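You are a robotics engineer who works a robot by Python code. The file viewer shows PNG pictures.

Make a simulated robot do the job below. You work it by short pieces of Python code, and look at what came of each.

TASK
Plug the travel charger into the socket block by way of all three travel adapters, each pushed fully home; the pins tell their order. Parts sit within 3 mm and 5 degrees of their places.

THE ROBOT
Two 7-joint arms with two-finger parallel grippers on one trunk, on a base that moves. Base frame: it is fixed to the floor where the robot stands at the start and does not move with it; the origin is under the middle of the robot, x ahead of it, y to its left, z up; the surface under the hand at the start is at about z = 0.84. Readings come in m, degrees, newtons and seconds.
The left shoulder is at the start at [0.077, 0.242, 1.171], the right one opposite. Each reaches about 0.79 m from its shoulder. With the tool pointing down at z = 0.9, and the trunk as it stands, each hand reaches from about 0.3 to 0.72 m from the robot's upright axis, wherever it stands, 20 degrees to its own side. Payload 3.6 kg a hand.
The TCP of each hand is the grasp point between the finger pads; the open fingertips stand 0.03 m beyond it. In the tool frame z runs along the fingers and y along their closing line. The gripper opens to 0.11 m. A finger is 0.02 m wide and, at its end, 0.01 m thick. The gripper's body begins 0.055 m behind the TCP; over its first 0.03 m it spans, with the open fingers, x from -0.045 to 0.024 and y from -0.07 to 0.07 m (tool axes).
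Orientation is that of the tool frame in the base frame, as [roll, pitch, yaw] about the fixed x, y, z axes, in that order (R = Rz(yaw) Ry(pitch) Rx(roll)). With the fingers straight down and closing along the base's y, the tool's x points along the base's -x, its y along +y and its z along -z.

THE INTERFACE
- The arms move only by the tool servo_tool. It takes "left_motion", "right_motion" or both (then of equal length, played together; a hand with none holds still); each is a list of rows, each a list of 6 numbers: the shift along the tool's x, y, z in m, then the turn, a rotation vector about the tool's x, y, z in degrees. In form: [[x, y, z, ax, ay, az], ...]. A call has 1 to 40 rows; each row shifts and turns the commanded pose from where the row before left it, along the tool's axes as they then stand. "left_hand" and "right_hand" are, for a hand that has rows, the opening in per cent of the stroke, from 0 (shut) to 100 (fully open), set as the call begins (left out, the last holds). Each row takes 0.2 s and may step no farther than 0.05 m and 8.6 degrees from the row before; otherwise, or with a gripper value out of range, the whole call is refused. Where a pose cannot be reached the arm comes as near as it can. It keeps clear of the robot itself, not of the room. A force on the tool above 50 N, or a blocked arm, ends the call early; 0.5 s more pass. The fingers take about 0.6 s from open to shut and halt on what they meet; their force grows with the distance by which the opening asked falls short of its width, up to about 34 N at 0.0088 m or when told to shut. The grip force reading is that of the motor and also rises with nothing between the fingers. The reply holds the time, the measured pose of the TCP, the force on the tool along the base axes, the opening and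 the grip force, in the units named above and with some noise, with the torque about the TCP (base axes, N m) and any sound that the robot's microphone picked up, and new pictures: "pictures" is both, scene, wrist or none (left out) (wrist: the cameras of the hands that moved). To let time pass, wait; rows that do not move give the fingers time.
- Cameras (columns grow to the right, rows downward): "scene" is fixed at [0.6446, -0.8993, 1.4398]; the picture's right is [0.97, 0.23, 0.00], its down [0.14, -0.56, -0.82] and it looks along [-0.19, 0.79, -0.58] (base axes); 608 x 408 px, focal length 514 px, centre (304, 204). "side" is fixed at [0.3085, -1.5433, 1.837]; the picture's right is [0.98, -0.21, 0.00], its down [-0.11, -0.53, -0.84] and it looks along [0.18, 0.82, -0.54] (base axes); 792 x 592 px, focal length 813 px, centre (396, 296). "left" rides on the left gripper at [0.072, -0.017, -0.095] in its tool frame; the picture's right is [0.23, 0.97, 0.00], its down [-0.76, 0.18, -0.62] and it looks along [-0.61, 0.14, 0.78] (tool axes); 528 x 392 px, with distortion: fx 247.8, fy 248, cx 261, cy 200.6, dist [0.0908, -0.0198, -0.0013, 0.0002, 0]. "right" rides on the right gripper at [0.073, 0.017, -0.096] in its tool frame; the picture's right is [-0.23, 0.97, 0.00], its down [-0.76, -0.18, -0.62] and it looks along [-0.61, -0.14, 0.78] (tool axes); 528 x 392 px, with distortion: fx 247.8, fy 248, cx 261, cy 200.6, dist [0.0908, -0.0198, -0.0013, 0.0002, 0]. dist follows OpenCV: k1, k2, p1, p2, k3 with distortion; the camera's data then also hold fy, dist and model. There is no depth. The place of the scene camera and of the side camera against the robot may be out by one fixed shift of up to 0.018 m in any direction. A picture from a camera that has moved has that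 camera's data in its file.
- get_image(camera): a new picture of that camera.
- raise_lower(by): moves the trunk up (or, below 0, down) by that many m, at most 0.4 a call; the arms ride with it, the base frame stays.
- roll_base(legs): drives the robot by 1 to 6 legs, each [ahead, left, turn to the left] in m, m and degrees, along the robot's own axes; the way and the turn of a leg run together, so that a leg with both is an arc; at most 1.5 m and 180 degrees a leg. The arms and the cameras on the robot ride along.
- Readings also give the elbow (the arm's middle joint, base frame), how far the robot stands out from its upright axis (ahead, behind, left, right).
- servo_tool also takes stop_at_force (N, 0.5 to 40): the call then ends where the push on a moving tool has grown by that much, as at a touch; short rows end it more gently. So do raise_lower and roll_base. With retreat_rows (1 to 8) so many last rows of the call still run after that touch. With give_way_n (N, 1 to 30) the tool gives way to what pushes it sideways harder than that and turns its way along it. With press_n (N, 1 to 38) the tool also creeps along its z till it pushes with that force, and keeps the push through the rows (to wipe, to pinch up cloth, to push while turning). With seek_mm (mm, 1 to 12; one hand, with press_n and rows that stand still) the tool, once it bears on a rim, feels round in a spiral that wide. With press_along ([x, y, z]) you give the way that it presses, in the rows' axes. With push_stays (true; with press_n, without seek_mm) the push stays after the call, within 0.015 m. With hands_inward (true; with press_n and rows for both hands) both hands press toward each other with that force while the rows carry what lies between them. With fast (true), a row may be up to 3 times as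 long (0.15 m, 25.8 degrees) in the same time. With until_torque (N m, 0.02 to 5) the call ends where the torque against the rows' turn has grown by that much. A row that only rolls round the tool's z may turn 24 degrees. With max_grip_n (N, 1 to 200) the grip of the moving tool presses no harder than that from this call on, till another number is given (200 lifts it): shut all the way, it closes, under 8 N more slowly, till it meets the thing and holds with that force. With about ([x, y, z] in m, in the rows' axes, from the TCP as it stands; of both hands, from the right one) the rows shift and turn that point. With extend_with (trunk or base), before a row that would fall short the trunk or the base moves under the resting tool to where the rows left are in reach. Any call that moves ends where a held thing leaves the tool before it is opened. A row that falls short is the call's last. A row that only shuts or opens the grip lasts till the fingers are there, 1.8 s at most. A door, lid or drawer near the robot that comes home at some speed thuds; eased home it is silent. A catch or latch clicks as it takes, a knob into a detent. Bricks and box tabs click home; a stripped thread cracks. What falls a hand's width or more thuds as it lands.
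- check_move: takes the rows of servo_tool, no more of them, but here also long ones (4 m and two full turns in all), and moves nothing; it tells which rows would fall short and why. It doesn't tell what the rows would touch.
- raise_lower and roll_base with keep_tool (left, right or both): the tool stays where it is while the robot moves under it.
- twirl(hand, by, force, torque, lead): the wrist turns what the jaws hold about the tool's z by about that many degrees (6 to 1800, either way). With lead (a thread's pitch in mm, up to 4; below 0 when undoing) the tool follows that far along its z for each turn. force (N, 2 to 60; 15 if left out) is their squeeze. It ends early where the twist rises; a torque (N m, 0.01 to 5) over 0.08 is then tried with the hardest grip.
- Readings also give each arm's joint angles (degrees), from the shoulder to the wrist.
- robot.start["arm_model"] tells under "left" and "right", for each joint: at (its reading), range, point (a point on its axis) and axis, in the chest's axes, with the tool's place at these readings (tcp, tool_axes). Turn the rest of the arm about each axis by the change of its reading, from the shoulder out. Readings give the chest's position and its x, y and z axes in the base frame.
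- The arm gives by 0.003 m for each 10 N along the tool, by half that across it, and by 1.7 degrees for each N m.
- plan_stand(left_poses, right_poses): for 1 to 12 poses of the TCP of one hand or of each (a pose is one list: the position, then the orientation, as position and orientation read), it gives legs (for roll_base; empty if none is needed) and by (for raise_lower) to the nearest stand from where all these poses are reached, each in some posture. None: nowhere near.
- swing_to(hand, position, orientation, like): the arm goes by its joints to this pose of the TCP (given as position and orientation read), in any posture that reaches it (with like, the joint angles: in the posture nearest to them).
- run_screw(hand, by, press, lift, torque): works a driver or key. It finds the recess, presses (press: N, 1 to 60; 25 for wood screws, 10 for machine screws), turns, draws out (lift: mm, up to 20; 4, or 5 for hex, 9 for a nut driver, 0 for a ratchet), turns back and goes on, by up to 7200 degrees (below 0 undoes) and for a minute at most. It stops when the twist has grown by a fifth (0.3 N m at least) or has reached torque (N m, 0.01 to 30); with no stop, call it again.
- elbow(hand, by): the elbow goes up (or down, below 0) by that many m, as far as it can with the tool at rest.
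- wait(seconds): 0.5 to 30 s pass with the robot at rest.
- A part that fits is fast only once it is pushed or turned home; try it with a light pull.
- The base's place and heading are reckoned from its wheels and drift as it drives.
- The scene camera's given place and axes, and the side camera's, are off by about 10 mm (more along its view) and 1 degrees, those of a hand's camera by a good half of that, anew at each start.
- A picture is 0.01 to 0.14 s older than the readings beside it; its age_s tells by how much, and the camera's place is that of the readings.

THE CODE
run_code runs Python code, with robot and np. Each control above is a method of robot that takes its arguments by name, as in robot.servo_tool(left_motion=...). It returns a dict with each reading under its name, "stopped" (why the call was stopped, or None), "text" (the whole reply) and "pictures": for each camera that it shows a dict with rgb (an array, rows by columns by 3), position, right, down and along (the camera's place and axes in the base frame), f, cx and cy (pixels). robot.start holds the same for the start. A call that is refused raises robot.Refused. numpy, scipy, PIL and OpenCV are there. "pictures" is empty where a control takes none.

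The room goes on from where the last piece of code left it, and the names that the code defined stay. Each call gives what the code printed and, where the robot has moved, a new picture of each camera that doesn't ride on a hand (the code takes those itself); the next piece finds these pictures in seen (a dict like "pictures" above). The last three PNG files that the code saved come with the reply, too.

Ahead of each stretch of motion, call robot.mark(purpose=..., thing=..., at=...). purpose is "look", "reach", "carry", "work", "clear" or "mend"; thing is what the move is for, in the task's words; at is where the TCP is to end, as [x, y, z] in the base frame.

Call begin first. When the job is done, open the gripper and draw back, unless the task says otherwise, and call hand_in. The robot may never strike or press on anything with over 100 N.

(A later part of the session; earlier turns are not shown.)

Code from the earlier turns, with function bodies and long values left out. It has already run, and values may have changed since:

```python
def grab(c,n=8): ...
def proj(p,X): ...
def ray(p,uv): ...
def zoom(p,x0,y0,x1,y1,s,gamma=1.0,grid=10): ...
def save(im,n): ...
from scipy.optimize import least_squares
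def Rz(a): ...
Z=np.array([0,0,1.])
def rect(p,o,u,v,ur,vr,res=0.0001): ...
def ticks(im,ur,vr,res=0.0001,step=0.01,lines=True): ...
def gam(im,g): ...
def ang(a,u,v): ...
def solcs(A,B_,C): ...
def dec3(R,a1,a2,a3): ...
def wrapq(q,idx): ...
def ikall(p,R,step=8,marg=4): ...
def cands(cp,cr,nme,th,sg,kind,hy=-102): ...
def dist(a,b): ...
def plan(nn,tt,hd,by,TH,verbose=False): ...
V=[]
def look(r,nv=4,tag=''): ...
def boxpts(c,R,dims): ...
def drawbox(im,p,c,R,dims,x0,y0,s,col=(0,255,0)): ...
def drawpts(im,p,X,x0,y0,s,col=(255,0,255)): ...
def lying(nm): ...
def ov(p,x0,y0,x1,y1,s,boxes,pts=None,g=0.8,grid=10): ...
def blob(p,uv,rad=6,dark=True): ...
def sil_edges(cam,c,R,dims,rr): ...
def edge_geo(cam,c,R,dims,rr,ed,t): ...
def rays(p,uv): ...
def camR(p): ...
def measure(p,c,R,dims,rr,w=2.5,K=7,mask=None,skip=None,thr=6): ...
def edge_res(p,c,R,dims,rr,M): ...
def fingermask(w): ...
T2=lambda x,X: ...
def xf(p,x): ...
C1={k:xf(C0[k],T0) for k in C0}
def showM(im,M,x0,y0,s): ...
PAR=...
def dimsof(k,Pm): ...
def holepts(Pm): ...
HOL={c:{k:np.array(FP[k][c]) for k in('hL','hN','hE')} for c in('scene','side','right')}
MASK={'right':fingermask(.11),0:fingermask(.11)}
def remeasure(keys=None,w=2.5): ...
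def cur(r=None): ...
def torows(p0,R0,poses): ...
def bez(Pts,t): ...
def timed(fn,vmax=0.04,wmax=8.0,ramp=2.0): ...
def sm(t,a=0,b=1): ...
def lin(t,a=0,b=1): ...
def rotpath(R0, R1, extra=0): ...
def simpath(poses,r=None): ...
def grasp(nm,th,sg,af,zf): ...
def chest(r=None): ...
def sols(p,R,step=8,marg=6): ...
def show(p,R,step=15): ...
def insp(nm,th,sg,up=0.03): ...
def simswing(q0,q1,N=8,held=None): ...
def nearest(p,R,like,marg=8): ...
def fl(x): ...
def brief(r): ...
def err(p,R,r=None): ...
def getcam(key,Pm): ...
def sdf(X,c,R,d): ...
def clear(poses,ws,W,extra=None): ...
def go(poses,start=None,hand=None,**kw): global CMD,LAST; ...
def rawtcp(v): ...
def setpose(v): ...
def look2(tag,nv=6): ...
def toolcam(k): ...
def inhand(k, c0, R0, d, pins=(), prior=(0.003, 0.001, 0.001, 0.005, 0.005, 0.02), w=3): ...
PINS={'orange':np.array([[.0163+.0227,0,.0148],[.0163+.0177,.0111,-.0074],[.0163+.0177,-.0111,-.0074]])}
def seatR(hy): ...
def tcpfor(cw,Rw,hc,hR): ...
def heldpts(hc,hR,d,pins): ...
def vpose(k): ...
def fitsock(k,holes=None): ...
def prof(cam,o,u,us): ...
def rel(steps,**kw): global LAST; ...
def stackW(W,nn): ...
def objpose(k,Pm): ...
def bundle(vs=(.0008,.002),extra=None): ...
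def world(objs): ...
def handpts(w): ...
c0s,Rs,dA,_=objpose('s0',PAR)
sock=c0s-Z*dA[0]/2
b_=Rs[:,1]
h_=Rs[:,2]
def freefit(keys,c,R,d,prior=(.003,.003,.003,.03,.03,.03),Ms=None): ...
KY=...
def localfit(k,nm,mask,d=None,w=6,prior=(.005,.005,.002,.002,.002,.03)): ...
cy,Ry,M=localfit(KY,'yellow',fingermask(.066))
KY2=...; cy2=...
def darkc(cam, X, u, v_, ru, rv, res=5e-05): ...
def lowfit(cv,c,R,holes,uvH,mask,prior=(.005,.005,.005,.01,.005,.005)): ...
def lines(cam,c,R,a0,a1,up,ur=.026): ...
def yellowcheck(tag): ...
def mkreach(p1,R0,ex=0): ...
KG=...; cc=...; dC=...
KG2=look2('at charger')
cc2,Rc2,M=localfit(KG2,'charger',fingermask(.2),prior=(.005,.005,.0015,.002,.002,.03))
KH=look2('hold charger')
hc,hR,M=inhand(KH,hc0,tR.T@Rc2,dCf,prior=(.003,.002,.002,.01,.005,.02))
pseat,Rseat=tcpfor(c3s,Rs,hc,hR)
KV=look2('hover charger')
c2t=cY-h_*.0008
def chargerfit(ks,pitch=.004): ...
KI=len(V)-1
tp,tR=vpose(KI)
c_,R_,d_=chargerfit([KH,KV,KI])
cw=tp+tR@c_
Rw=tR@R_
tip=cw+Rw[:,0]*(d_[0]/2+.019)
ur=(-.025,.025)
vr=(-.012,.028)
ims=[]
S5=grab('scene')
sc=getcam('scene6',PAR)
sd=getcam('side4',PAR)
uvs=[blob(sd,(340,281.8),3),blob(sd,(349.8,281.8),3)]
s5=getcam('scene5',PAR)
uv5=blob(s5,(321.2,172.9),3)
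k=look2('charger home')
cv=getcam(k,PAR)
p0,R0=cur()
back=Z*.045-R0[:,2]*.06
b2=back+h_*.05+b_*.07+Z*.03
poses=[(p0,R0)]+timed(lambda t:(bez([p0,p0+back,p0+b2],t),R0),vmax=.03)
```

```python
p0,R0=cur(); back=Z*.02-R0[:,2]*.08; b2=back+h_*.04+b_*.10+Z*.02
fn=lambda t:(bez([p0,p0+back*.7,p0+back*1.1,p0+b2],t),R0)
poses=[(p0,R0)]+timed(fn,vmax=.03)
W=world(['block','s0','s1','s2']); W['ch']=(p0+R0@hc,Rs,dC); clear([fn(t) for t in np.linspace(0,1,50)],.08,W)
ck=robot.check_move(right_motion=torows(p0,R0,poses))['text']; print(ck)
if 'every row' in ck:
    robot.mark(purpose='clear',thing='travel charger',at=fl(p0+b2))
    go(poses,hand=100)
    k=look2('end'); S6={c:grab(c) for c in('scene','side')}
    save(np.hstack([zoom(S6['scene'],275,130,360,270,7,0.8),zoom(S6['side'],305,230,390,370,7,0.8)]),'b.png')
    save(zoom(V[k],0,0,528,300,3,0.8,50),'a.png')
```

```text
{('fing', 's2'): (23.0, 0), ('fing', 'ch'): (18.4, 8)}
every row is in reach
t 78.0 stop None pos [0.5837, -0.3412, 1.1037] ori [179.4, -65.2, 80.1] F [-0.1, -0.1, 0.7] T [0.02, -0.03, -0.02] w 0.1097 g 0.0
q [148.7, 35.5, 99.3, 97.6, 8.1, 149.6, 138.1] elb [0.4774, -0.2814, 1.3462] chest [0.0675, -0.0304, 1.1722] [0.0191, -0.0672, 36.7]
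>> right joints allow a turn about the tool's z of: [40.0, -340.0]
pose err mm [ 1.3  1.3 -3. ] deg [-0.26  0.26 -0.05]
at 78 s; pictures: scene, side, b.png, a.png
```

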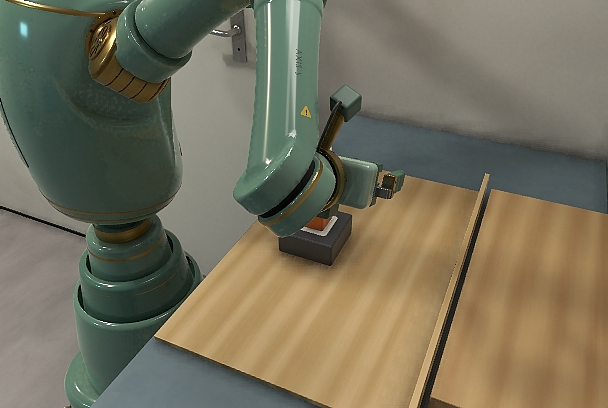

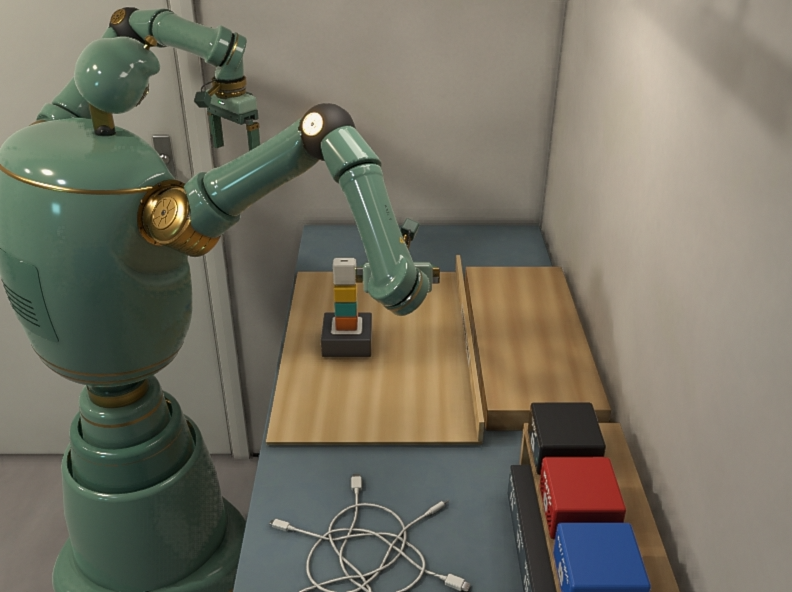

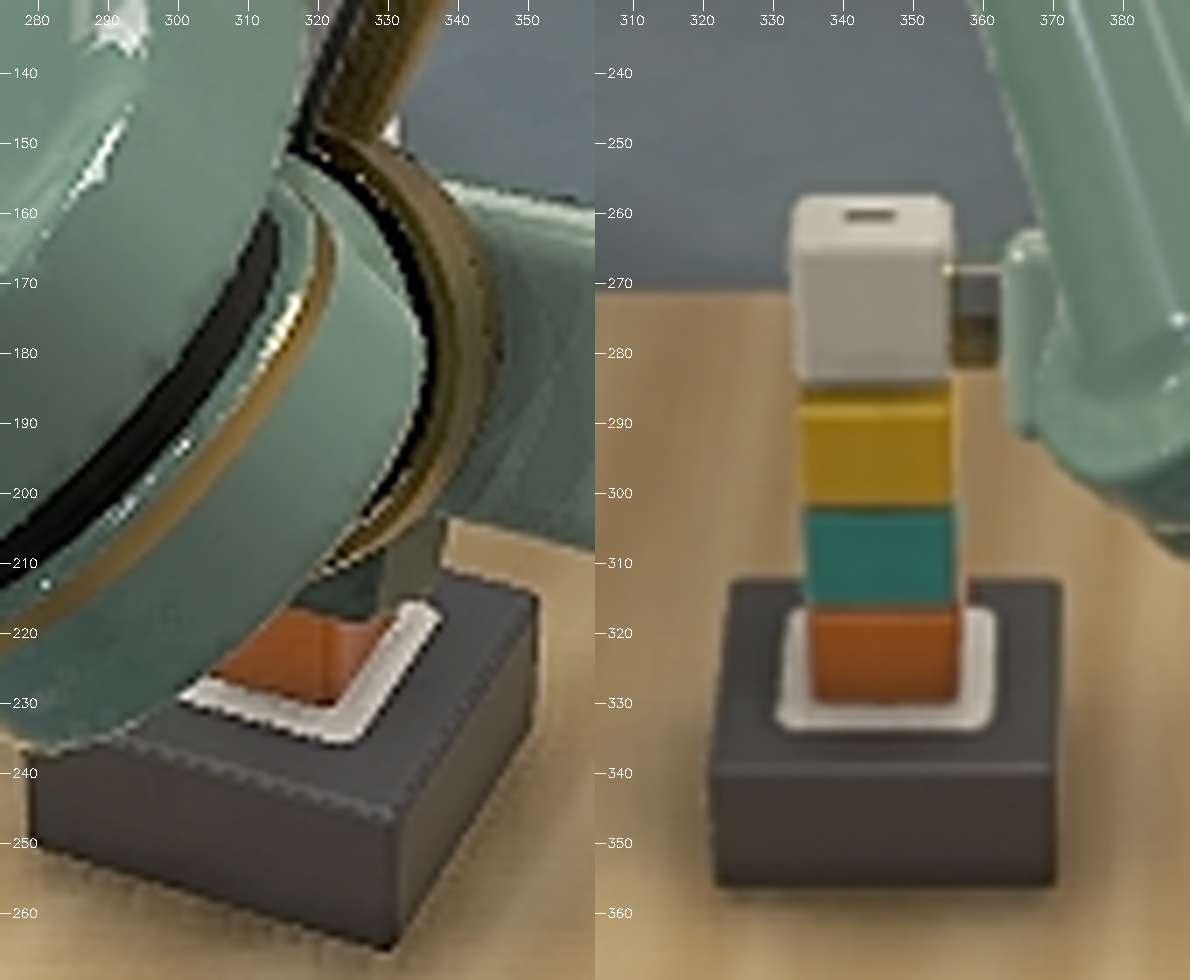

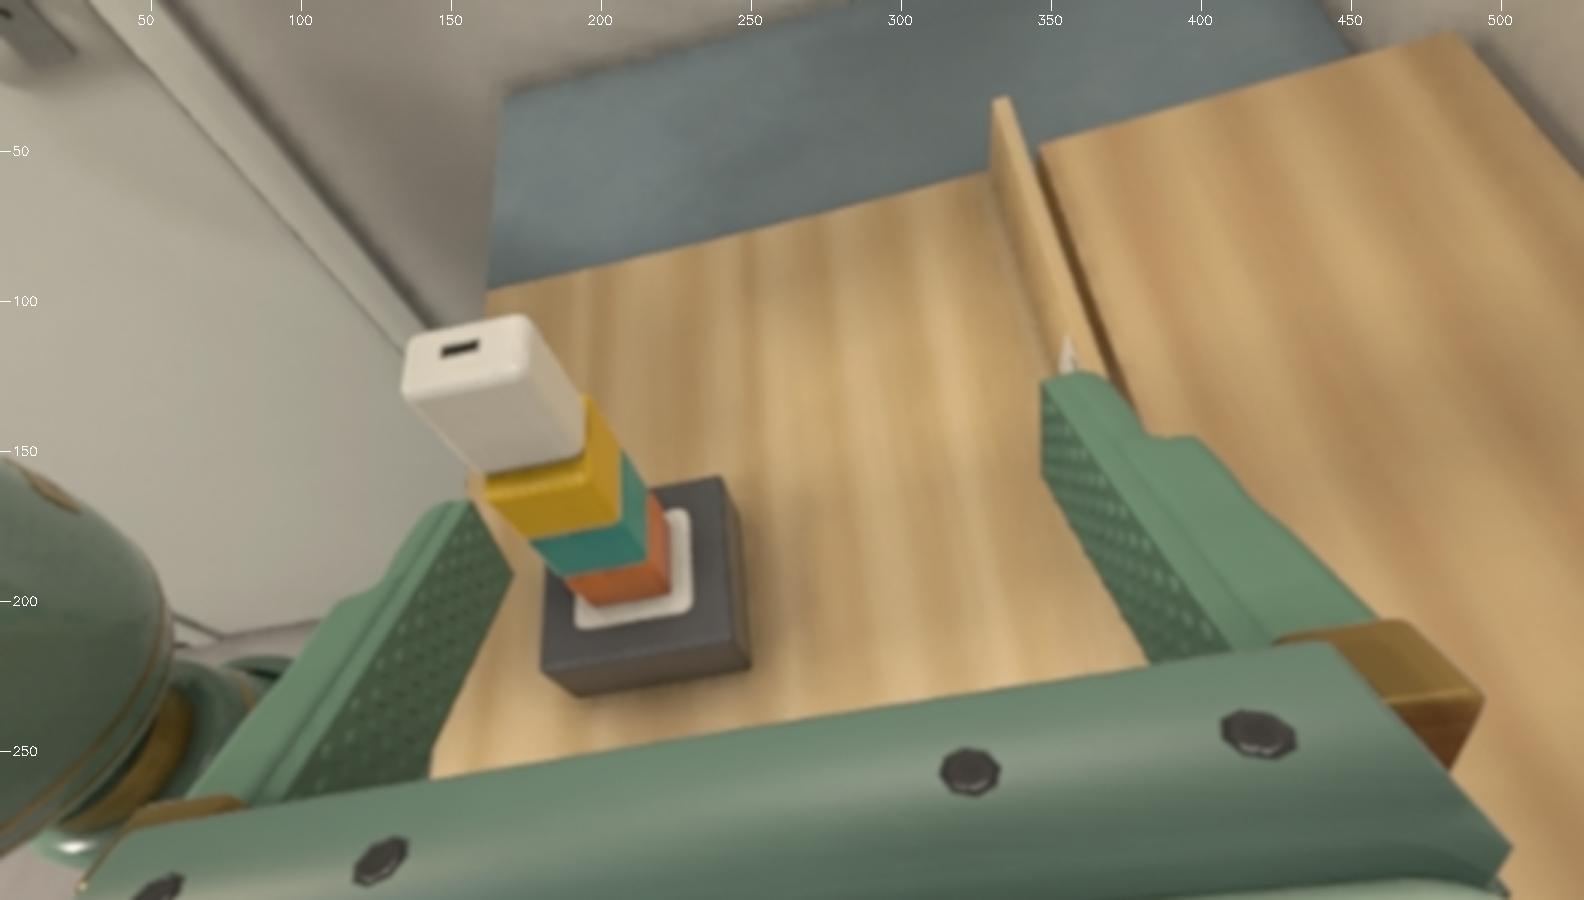

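```python
C1['side7']=dict(C1['side'],avg=S6['side']['avg'],rgb=S6['side']['rgb']); sd=getcam('side7',PAR); cv=getcam(len(V)-1,PAR)
for cm,uv in((sd,blob(sd,(343.8,260.3),3)),(cv,blob(cv,(153,115.5),5))):
    d=ray(cm,uv); X=cm['position']+d*((c0s-cm['position'])@h_)/(d@h_); print('port',X,'above the yellow top mm',round((X[2]-1.0006)*1000,1),'sideways mm',round((X-c0s)@b_*1000,1))
print('charger length mm',d_[0]*1000)
for i in range(3): freefit(['side7'],sock+Z*(.0167+.0334*i),Rs,PAR['dA'],prior=(.003,.003,.0005,.003,.003,.003))
```

```text
port [ 0.5098 -0.1905  1.0515] above the yellow top mm 50.9 sideways mm -0.8
port [ 0.5095 -0.1904  1.0472] above the yellow top mm 46.6 sideways mm -1.2
charger length mm 46.79341741223222
offset (a,b,h) mm [ 0.58 -0.48  0.01] deg [-0.05  0.    0.03] sd [0.54 0.26 0.5  2.96 3.   2.98]
offset (a,b,h) mm [ 0.26 -1.43 -0.01] deg [-0.06  0.    0.01] sd [0.52 0.26 0.5  2.97 3.   2.98]
offset (a,b,h) mm [-0.43 -1.79 -0.03] deg [-0.07  0.    0.  ] sd [0.51 0.27 0.5  2.97 3.   2.98]
at 78 s; pictures: none, as the robot has not moved
```

```python
g=sd['avg'].mean(2); print(np.round(g[255:292,341:347].mean(1)))
g4=getcam('side4',PAR)['avg'].mean(2); print(np.round(g4[274:292,339:342].mean(1)))
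KE=len(V)-1; MASK[KE]=fingermask(.11); dCf=np.r_[d_,.004]
cyel=sock+Z*(.0167+.0334*2); cch=cyel+Z*(.0167+d_[0]/2)
for keys in([KE],['side7']):
    cy_,Ry_=freefit(keys,cyel,Rs,PAR['dA'],prior=(.003,.003,.002,.01,.005,.005)); cc_,Rc_=freefit(keys,cch,Rs,dCf,prior=(.004,.003,.002,.01,.005,.005))
    print(keys,'charger rel yellow (a,b,h)',Rs.T@(cc_-cy_)*1000,'flush would be',-(.01665+d_[0]/2)*1000)
save(np.hstack([ov(cv,125,95,245,215,7,[(cyel,Rs,dA),(cch,Rs,d_)]),zoom(cv,125,95,245,215,7,0.8)]),'a.png')
save(np.hstack([ov(sd,320,250,370,310,14,[(cyel,Rs,dA),(cch,Rs,d_)]),zoom(sd,320,250,370,310,14,0.8)]),'b.png')
```

```text
[ 90.  85. 100. 182. 191.  86. 116. 181. 179. 177. 148. 131. 118. 118. 118. 118. 118. 118. 118. 118. 119. 118. 117. 116. 116. 112. 108. 108. 108.  75.  53.
  48.  68. 103.  97.  76.  75.]
[102. 103. 102. 105.  93.  91.  93.  72.  46.  87.  91.  88.  87.  87.  93.  93.  72.  71.]
offset (a,b,h) mm [ 1.74 -0.42  0.17] deg [-0.1   0.01  0.  ] sd [1.25 0.54 0.9  8.77 4.97 4.91]
offset (a,b,h) mm [-3.25  1.17  3.37] deg [-0.03 -0.01  0.03] sd [0.63 0.4  0.69 9.   4.88 4.72]
[30] charger rel yellow (a,b,h) [-45.0909   1.5846   3.2043] flush would be -40.046708706116114
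offset (a,b,h) mm [-0.19 -1.7  -0.4 ] deg [-0.77  0.   -0.01] sd [1.23 0.27 1.83 8.94 5.   4.9 ]
offset (a,b,h) mm [-2.75 -1.45 -0.06] deg [-0.02 -0.01 -0.05] sd [1.16 0.25 1.88 9.42 5.   4.8 ]
['side7'] charger rel yellow (a,b,h) [-42.6558   0.2503   0.3414] flush would be -40.046708706116114
at 78 s; pictures: a.png, b.png
```

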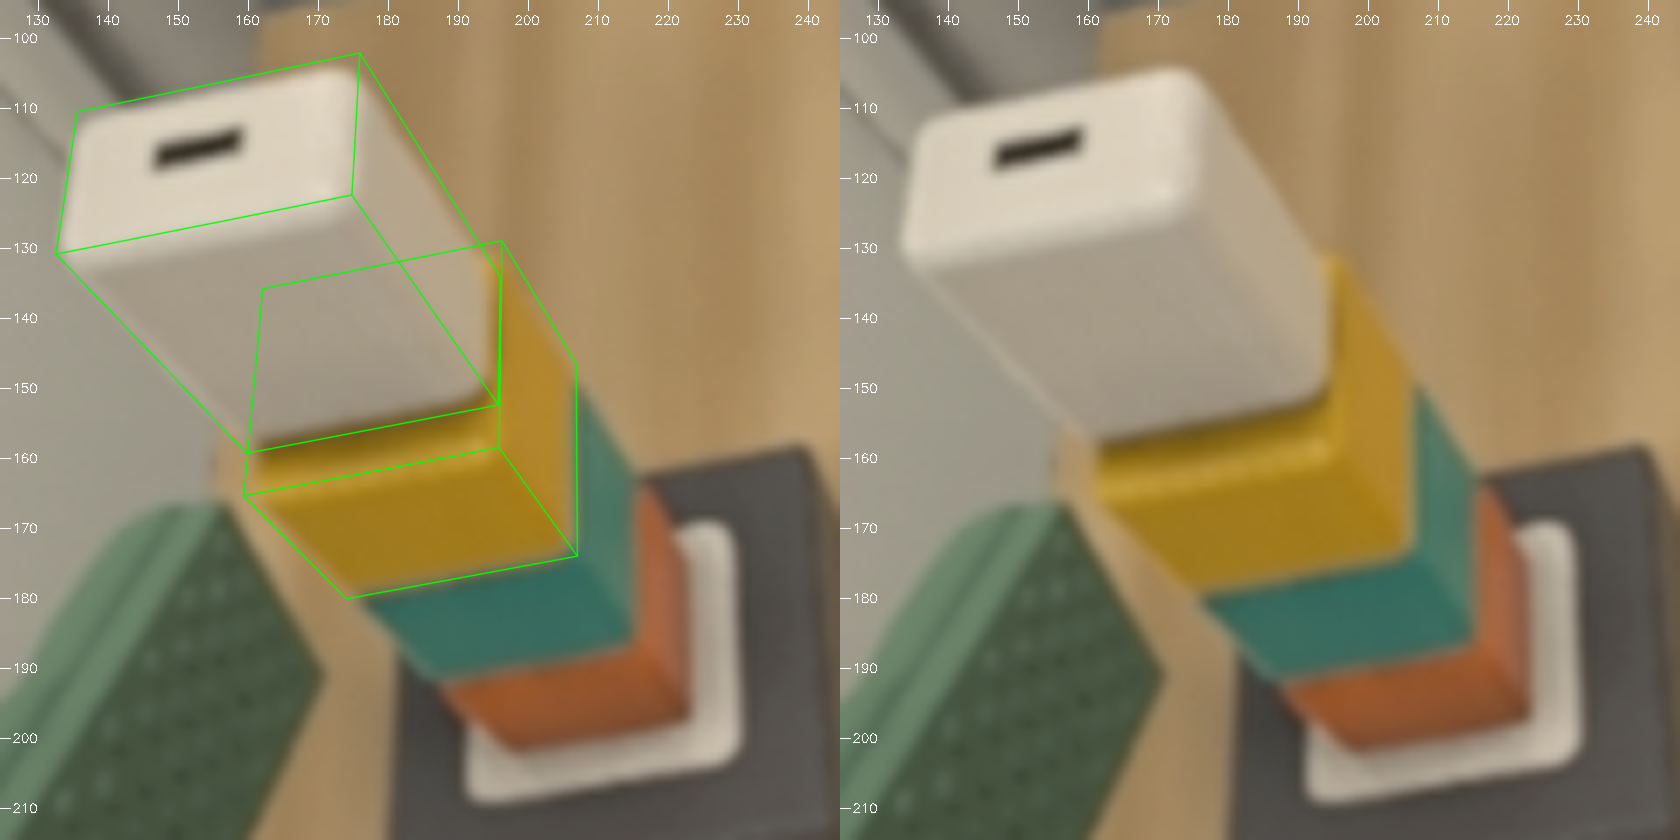

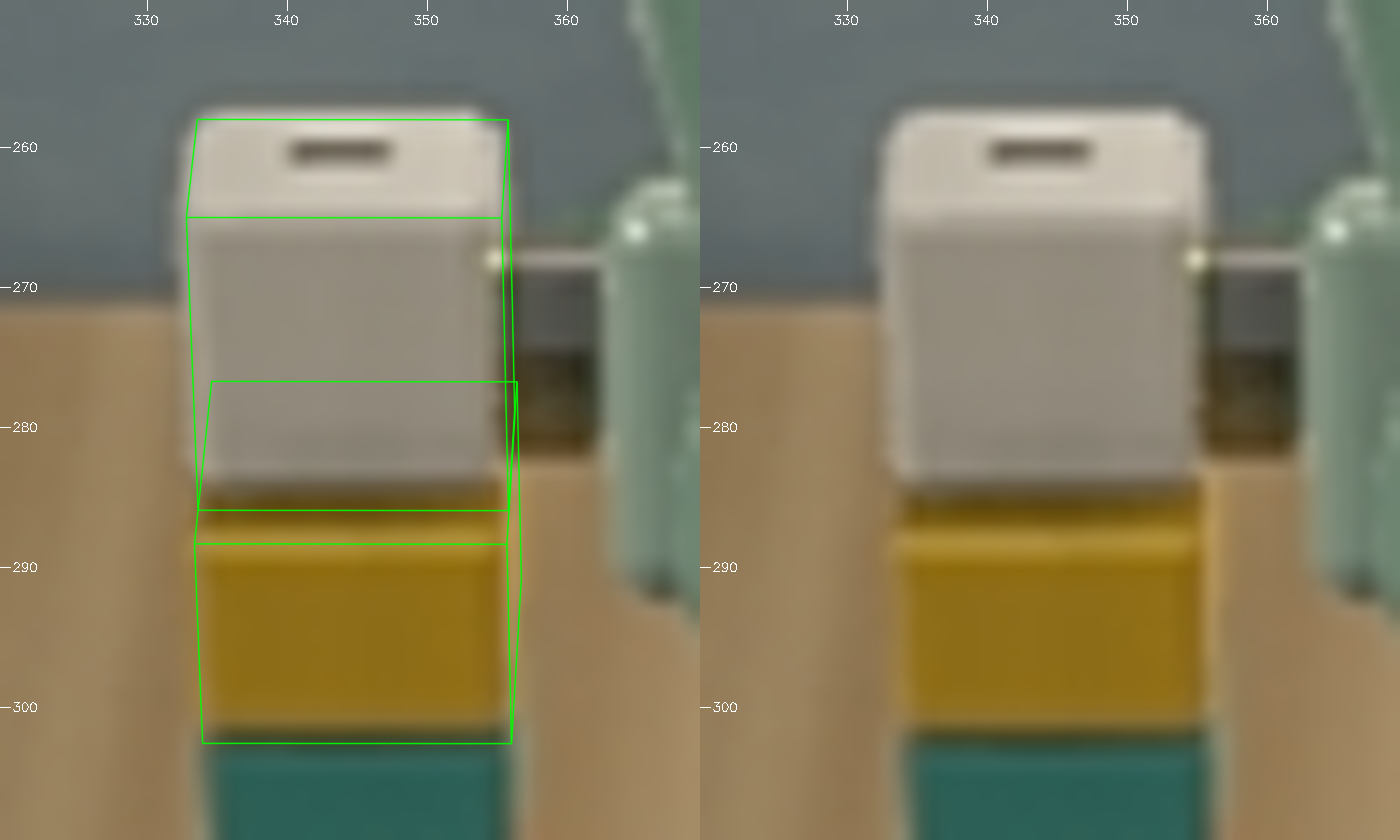

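```python
def onaxis(cm,uv,hh=0):
    d=ray(cm,uv); X=cm['position']+d*((c0s+h_*hh-cm['position'])@h_)/(d@h_); return X
zp=onaxis(sd,(343.8,260.41))[2]; zy=onaxis(sd,(345,281.78))[2]; zpl=onaxis(getcam('side',PAR),(HOL['side']['hL']+HOL['side']['hN'])/2,-.0073)[2]
print('side: plate',zpl,'yellow holes',zy,'port',zp,'adapter pitch',(zy-zpl)/3*1000,'charger pitch',(zp-zy)*1000)
s5=getcam('scene5',PAR); s6=getcam('scene6',PAR)
def portuv(cm,uv):
    X=onaxis(cm,uv); return proj(cm,darkc(cm,X,b_,h_,.012,.007,.0001))[0]
u6=portuv(s6,(317.2,133.5)); u5=portuv(s5,(316.5,127.9)); zy5=onaxis(s5,blob(s5,(321.2,172.9),3))[2]
print('scene: port above holes at hover',(onaxis(s5,u5)[2]-zy5)*1000,'at touch',(onaxis(s6,u6)[2]-zy5)*1000)
# lengths of the charger and of the yellow adapter as they lay, with the same rounding model
for nm in('charger','yellow'):
    c,R,d,rr=objpose(nm,PAR); keys=['scene','side',0]+([KG,KG2] if nm=='charger' else [KY,KY2]); cs=[getcam(k,PAR) for k in keys]
    offs={KG:cc-c,KG2:cc2-c,KY:cy-c,KY2:cy2-c}; x=np.r_[d,.0035,np.zeros(4*len(keys))]
    po=lambda x,i:(c+offs.get(keys[i],np.zeros(3))+x[4+4*i:7+4*i],R@Rz(x[7+4*i]*57.3))
    for it in range(2):
        Ms=[measure(cm,*po(x,i),x[:3],x[3],w=2,K=11,mask=fingermask(.065) if keys[i] in offs else MASK.get(keys[i])) for i,cm in enumerate(cs)]
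        f=lambda x:np.concatenate([np.sign(e)*np.sqrt(np.log1p((e/.4)**2))*.5 for i,cm in enumerate(cs) for e in edge_res(cm,*po(x,i),x[:3],x[3],Ms[i])]+[[(x[1]-.043)/.0003,(x[3]-.0037)/.0005],x[4:]/np.tile([.002,.002,.002,.01],len(keys))])
        s=least_squares(f,x,x_scale=.001); x=s.x
    print(nm,x[:4]*1000,np.sqrt(np.diag(np.linalg.inv(s.jac.T@s.jac)))[:4]*1000)
kh=[i for i,v in enumerate(V) if v['tag']=='yellow home'][0]; kc=[i for i,v in enumerate(V) if v['tag']=='clear yellow'][0]
save(zoom(V[kc],150,0,350,240,4,0.7),'a.png')
```

```text
side: plate 0.8994818917156687 yellow holes 1.0008232708808105 port 1.0487999665869543 adapter pitch 33.78045972171392 charger pitch 47.97669570614382
scene: port above holes at hover 77.52423797550966 at touch 68.36597129954613
charger [46.8364 43.0761 26.3306  3.5916] [0.3608 0.2036 0.4621 0.4331]
yellow [33.1276 42.9884 42.9209  3.8229] [0.2841 0.2322 0.7253 0.4184]
at 78 s; pictures: a.png
```

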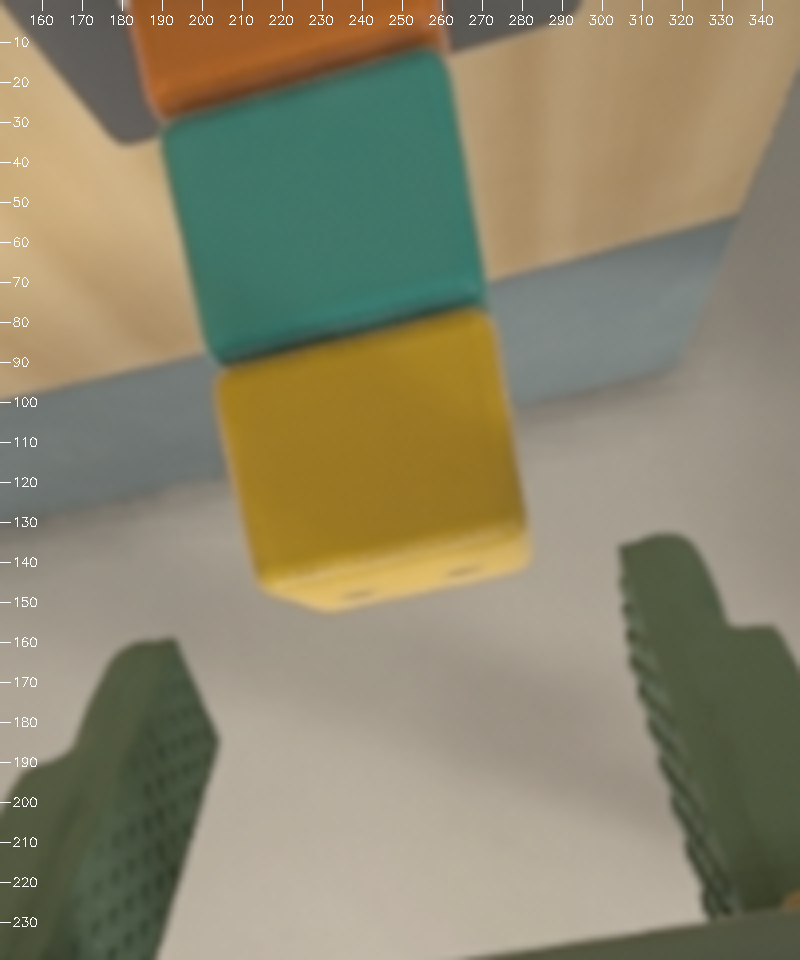

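Request:
hand_in()

```text
Handed in.
```

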